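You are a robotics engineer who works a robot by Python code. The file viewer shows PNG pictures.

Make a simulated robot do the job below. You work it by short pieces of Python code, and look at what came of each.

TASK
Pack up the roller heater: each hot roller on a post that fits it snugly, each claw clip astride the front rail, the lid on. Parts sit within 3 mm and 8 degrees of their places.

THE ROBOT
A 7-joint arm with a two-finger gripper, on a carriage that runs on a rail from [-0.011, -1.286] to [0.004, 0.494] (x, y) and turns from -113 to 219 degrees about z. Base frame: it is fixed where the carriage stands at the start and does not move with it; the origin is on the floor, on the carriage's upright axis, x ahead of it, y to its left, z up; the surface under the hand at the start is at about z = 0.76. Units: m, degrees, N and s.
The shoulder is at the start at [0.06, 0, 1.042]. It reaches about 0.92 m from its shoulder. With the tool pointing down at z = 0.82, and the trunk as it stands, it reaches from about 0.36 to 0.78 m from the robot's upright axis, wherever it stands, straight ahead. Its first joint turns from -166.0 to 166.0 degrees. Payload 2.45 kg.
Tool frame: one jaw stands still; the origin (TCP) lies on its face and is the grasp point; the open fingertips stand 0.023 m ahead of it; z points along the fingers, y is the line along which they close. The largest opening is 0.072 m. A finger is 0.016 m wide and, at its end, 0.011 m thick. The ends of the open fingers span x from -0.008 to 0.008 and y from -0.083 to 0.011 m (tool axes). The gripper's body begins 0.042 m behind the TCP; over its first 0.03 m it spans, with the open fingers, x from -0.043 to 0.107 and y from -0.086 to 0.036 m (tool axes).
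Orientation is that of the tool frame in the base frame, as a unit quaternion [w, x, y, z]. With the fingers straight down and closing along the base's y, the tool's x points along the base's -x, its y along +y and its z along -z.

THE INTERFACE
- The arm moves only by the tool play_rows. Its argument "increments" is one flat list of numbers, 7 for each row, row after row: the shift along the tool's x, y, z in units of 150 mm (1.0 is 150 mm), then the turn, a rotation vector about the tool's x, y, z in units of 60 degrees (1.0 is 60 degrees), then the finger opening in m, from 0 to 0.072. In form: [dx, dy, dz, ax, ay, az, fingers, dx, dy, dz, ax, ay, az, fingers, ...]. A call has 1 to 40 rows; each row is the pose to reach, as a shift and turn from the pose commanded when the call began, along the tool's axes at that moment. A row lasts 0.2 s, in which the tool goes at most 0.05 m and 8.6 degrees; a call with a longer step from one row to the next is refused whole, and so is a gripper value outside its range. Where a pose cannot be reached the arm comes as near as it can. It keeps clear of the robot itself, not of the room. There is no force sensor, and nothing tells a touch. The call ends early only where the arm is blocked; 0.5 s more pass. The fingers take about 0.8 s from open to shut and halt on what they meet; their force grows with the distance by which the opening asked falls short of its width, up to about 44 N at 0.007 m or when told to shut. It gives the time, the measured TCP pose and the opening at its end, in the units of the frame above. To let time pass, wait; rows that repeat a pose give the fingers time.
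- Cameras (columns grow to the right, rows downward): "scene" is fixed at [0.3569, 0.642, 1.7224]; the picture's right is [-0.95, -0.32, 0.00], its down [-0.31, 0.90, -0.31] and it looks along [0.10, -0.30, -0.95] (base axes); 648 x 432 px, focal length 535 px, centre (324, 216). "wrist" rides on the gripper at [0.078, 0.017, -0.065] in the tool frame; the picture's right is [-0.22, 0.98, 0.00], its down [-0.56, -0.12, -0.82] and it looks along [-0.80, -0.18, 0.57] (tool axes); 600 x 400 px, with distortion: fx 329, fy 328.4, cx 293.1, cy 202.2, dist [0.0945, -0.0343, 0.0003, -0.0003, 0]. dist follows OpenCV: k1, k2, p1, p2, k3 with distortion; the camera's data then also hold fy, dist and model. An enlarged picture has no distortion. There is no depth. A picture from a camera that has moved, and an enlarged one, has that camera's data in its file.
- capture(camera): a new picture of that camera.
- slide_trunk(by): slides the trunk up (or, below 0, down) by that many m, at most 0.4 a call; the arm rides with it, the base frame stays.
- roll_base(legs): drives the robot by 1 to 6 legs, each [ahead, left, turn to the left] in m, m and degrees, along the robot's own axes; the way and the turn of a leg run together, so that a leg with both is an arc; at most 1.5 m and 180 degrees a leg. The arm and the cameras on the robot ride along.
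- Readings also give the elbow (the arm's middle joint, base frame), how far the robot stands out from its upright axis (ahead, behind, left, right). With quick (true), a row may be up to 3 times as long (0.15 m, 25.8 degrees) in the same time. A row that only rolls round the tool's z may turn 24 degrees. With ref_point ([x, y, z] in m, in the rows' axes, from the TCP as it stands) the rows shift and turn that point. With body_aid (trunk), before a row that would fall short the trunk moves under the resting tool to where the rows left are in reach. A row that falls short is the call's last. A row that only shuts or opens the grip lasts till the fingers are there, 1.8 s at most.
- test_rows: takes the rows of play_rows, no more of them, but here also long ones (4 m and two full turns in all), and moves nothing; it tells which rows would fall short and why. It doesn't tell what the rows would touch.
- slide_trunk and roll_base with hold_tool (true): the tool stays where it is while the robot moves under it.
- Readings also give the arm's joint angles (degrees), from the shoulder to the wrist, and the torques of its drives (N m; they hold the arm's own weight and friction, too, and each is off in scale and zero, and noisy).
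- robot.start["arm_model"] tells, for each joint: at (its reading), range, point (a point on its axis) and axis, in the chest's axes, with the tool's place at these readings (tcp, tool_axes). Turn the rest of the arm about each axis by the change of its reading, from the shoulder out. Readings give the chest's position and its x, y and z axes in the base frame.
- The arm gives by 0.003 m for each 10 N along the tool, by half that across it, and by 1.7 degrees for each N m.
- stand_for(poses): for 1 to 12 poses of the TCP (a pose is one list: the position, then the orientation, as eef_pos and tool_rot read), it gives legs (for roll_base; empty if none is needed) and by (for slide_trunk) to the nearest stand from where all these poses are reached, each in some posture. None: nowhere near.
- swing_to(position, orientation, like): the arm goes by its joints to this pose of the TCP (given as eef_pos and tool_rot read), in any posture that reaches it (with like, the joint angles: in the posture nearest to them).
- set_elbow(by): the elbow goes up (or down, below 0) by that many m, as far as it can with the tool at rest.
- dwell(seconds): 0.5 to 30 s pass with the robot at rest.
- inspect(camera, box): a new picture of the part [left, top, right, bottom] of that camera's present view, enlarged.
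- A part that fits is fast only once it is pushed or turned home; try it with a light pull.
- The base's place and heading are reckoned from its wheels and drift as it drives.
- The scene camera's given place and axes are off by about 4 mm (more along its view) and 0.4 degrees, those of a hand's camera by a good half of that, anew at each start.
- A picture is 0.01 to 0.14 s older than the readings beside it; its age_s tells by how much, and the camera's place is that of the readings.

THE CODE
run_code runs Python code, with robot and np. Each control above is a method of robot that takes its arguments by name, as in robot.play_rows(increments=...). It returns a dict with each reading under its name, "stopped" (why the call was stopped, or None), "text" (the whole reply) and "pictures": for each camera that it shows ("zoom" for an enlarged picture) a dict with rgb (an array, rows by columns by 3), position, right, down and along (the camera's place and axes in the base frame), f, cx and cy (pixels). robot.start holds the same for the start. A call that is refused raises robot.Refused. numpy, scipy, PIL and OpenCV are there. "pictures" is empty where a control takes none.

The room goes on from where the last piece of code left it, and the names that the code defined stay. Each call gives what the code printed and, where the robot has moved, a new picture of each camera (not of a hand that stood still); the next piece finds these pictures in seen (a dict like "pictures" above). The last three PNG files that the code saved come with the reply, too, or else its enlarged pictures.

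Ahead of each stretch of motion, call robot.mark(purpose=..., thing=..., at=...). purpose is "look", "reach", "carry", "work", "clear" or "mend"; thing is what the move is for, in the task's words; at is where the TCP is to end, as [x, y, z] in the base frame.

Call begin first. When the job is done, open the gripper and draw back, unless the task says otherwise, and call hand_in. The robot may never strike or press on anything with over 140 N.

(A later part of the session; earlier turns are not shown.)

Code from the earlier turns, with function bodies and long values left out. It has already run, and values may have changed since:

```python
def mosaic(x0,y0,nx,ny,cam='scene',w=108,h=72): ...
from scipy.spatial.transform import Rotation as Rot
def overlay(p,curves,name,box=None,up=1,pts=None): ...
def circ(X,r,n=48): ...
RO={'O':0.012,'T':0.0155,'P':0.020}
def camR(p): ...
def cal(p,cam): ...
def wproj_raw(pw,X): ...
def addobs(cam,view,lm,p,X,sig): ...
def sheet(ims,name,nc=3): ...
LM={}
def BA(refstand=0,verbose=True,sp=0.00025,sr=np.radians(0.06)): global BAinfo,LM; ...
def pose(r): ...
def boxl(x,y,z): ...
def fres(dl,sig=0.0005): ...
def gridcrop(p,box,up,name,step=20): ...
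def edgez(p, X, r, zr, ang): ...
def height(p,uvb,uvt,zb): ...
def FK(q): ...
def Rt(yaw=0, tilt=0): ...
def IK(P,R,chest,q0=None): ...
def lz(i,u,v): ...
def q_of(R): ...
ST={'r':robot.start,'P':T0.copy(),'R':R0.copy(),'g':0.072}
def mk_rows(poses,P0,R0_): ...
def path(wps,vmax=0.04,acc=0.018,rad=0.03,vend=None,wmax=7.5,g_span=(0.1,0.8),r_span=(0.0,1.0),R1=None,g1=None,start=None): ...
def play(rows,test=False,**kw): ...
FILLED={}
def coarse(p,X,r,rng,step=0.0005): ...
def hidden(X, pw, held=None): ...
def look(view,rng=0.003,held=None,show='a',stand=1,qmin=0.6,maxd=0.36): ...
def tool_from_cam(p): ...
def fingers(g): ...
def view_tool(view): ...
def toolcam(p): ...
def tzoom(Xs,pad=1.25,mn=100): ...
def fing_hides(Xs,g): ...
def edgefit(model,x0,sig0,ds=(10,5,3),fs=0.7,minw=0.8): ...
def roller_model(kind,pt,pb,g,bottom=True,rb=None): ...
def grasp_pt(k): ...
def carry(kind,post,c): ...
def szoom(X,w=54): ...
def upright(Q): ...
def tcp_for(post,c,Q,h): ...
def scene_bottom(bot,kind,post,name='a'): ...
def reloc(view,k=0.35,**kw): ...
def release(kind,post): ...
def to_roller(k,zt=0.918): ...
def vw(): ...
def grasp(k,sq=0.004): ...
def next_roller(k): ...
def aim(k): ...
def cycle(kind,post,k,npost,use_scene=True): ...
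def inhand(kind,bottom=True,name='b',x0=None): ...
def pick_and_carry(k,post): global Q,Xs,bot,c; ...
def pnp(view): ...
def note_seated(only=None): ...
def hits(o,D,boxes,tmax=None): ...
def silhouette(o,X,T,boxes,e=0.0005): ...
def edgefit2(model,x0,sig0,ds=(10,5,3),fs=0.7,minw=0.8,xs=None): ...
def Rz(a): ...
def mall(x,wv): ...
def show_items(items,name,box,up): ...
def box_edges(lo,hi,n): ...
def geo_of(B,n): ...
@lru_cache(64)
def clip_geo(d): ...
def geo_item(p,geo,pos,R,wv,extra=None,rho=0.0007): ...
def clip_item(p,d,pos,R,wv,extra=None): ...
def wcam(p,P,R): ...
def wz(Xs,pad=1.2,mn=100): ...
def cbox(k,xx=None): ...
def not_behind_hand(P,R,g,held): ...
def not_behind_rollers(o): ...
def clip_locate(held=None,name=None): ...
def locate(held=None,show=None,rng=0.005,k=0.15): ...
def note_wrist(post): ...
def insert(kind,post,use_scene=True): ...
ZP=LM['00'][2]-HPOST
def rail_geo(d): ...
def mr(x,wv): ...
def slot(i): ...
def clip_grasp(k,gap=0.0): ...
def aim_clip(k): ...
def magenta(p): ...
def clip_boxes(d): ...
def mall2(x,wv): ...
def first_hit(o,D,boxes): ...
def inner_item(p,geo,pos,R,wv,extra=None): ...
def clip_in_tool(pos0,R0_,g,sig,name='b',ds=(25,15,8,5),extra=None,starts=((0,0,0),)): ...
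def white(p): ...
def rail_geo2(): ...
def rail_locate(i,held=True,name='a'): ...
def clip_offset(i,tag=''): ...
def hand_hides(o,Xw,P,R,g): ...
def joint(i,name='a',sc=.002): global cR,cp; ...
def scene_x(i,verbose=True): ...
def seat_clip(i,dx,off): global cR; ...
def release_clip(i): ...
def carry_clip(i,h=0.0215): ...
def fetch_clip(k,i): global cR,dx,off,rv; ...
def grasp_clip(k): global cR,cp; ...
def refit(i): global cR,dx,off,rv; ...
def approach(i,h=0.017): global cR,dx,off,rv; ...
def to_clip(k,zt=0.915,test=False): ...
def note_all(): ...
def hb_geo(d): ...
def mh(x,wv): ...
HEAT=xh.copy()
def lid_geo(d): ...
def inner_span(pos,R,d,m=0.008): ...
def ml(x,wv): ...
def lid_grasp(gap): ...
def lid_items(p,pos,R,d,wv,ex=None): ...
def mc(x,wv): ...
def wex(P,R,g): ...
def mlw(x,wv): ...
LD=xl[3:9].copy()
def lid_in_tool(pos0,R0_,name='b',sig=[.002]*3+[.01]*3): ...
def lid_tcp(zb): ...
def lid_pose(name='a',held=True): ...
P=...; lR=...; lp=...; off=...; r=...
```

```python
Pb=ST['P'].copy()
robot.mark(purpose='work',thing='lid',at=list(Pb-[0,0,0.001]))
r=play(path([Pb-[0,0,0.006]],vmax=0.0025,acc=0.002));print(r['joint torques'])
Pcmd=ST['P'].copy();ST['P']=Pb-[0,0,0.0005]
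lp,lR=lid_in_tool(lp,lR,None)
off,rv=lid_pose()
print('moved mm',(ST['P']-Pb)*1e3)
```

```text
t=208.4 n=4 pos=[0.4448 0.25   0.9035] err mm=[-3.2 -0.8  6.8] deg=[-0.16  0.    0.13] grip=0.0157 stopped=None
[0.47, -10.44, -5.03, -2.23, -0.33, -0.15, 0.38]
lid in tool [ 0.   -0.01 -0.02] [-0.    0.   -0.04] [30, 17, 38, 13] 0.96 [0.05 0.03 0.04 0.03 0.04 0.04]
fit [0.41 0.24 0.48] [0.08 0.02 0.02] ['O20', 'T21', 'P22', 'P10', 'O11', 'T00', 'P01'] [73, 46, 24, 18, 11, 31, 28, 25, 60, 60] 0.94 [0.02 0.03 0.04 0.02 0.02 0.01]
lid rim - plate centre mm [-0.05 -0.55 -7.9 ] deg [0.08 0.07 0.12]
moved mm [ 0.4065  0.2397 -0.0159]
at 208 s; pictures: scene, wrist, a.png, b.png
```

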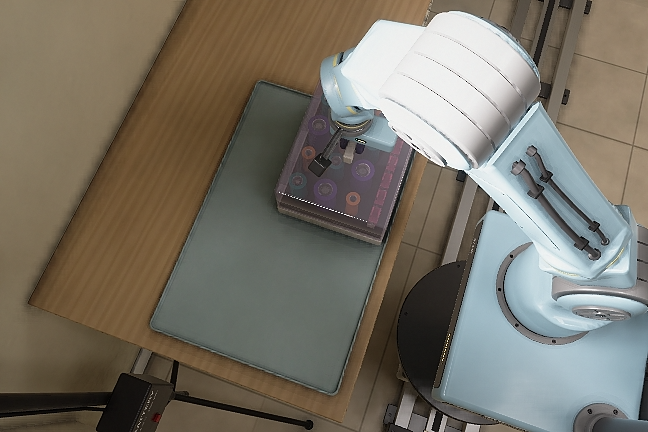

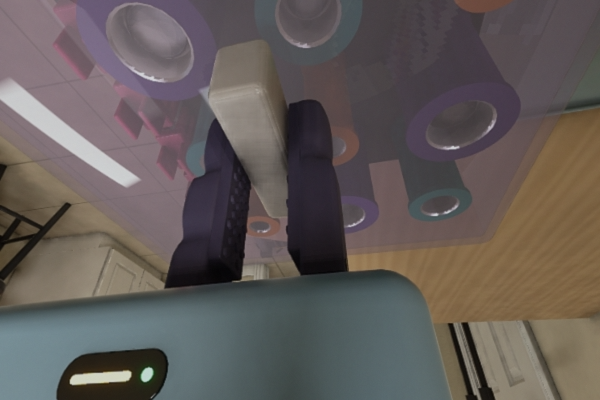

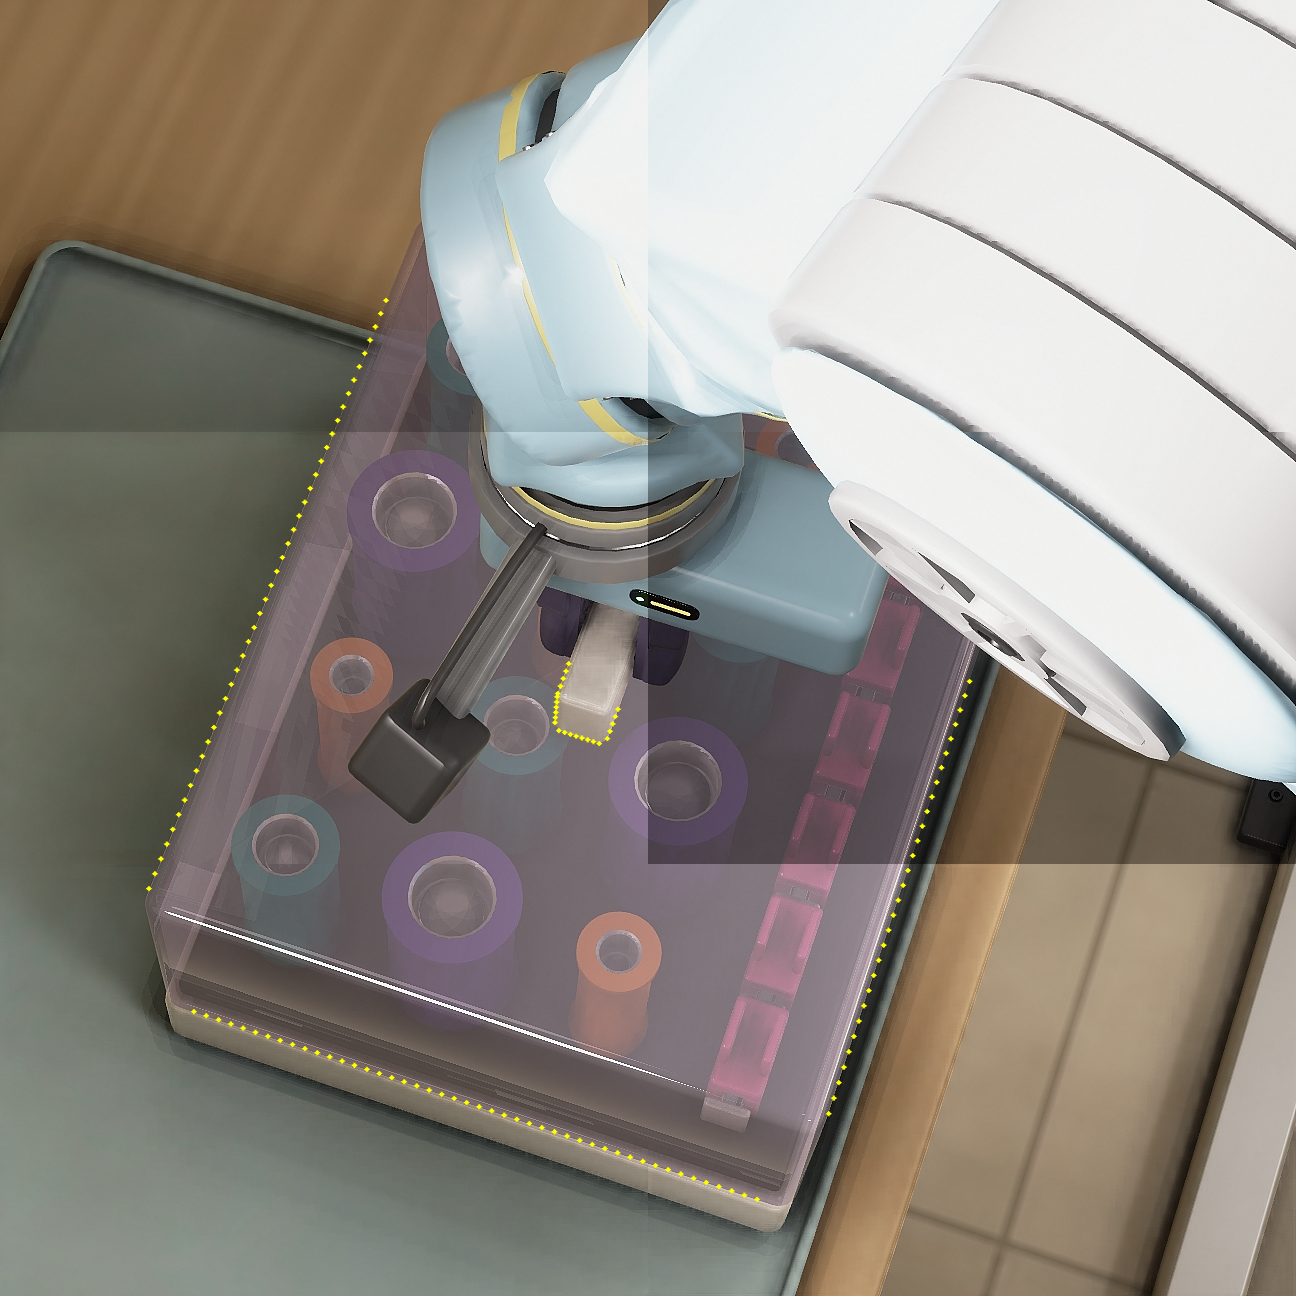

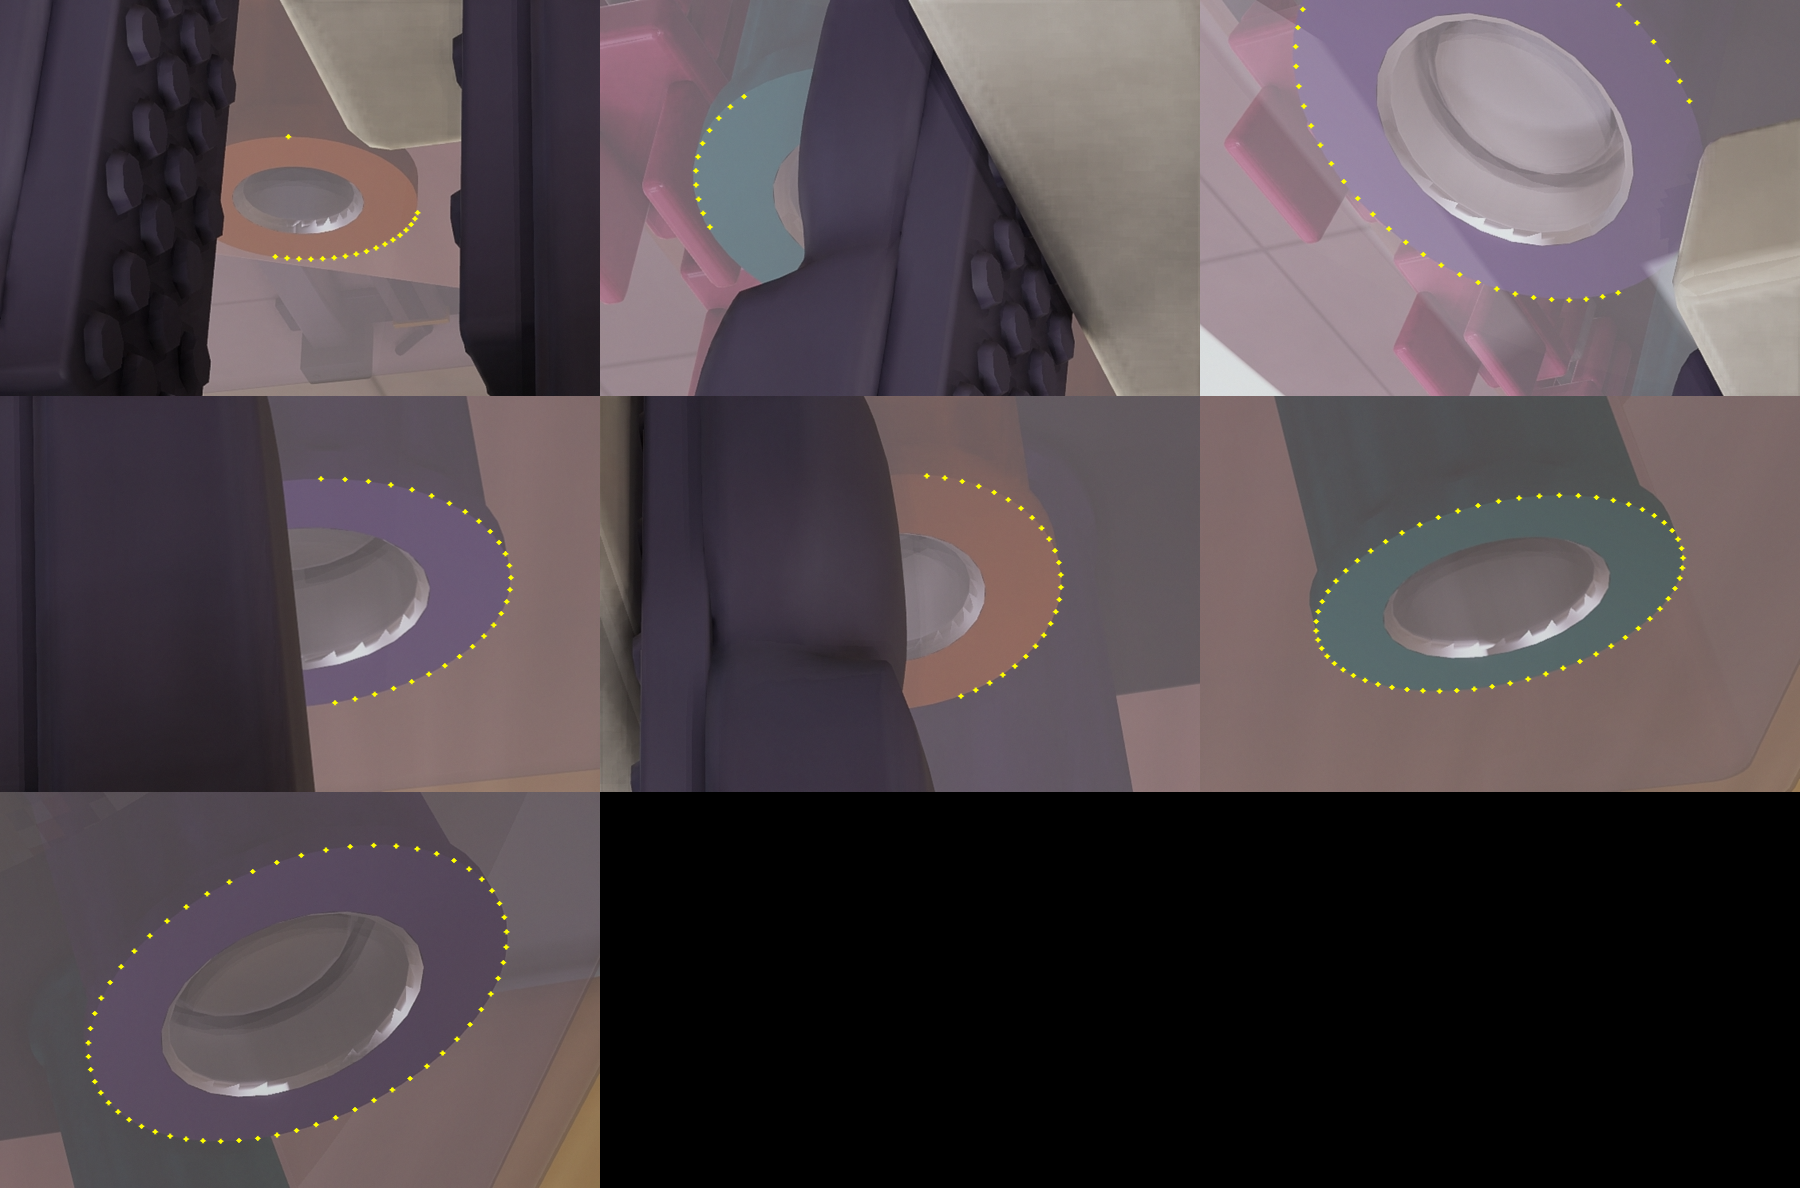

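```python
ST['P']=Pcmd.copy();R=ST['R'];P=Pcmd+[0,0,0.0057];E=np.array([0.43,0.17,1.03])
robot.mark(purpose='clear',thing='lid',at=list(E))
play([(Pcmd+[0,0,0.003],R,0.006),(P,R,0.006),(P,R,0.006),(P+R[:,1]*0.002,R,0.028)])
P=ST['P'].copy()
rows=path([P+[0,0,0.06],E],rad=0.03,vmax=0.035,acc=0.012)
rows=[(p,R_,0.028 if p[2]<P[2]+0.025 else 0.072) for p,R_,g in rows]
r=play(rows)
Mf=cal(mosaic(250,60,2,3),'scene');g1,g2=lid_geo(LD)
def mf(x,wv):
    pos=np.r_[HEAT[:2],ZP]+x[:3];Rl=Rot.from_rotvec(x[3:]).as_matrix()@Rz(HEAT[2]);sp=inner_span(pos,Rl,LD);loc=lambda X:(X-pos)@Rl
    free=lambda X:sp(X)&(loc(X)[:,1]>-0.05)
    return [geo_item(Mf,g1,pos,Rl,wv,lambda X:free(X)&(loc(X)[:,2]>0.04),rho=0.004),geo_item(Mf,g1,pos,Rl,wv,lambda X:free(X)&(loc(X)[:,2]<0.04),rho=0.0005),geo_item(Mf,g2,pos,Rl,wv,rho=0.002)]
x,info=edgefit2(mf,[0,-.0005,-.0079,0,0,0],[.002,.002,.001,.003,.003,.01],ds=(20,12,8,5),fs=1.5,minw=0.35)
print('lid',(x[:3]*1e3).round(2),np.degrees(x[3:]).round(2),info['n'],round(info['inl'],2))
overlay(Mf,[circ(LM[k+p_],RO[k]) for p_,k in FILLED.items()],'a',pts=np.vstack([a[1][a[3]] for a in mf(x,True)]))
```

```text
t=209.8 n=4 pos=[0.4478 0.2498 0.9014] err mm=[-2.2 -1.  -1. ] deg=[-0.16  0.    0.29] grip=0.0278 stopped=None
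t=211.9 n=8 pos=[0.4285 0.1695 1.0318] err mm=[-1.5 -0.5  1.8] deg=[-0.08 -0.08  0.37] grip=0.072 stopped=None
lid [-0.18 -0.42 -8.57] [0.29 0.13 0.23] [70, 46, 76] 0.96
at 212 s; pictures: scene, wrist, a.png
```

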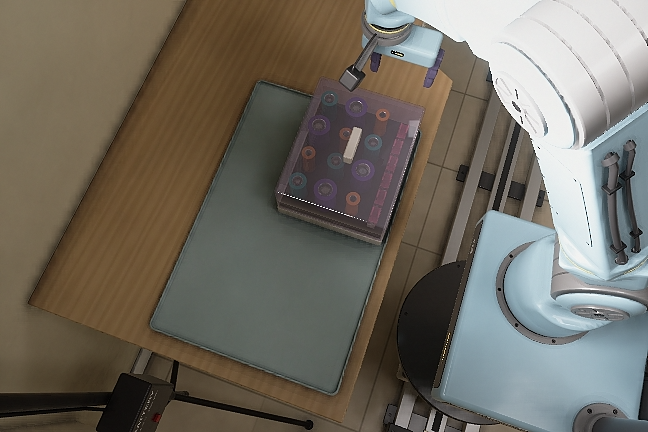

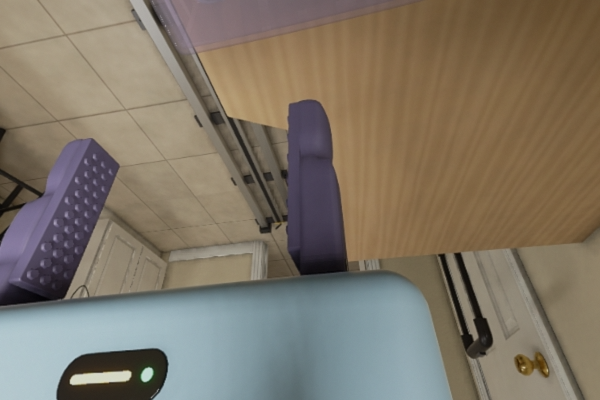

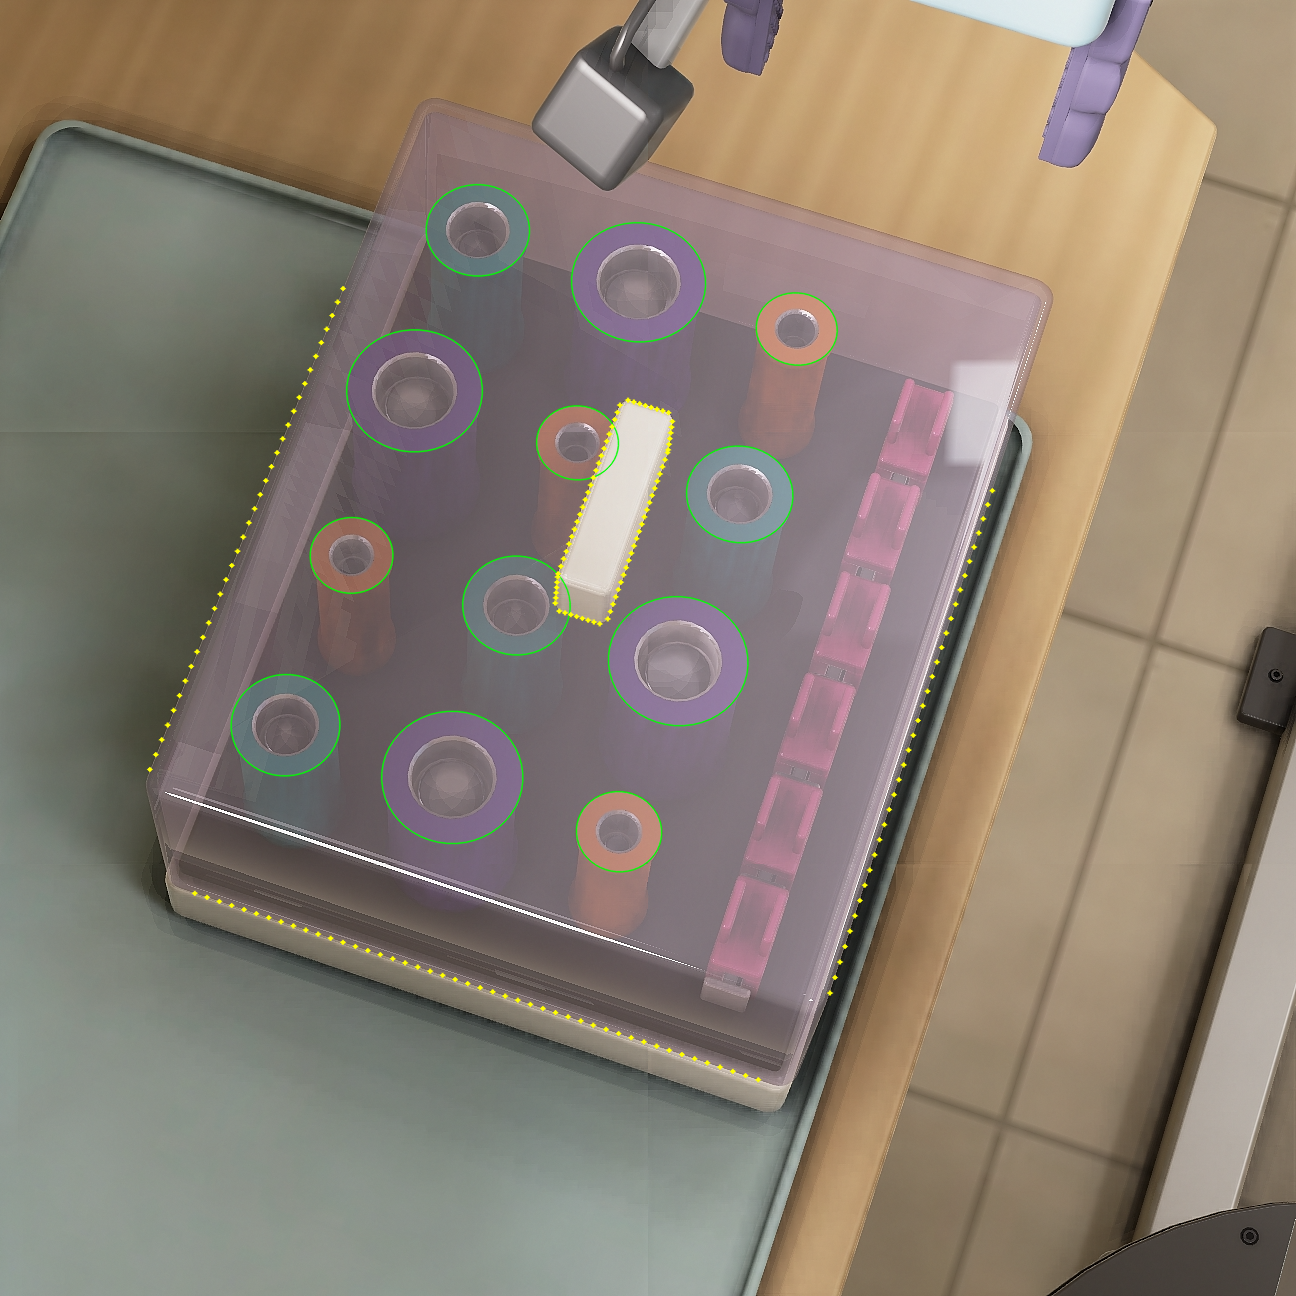

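Request:
hand_in()

```text
Handed in.
```

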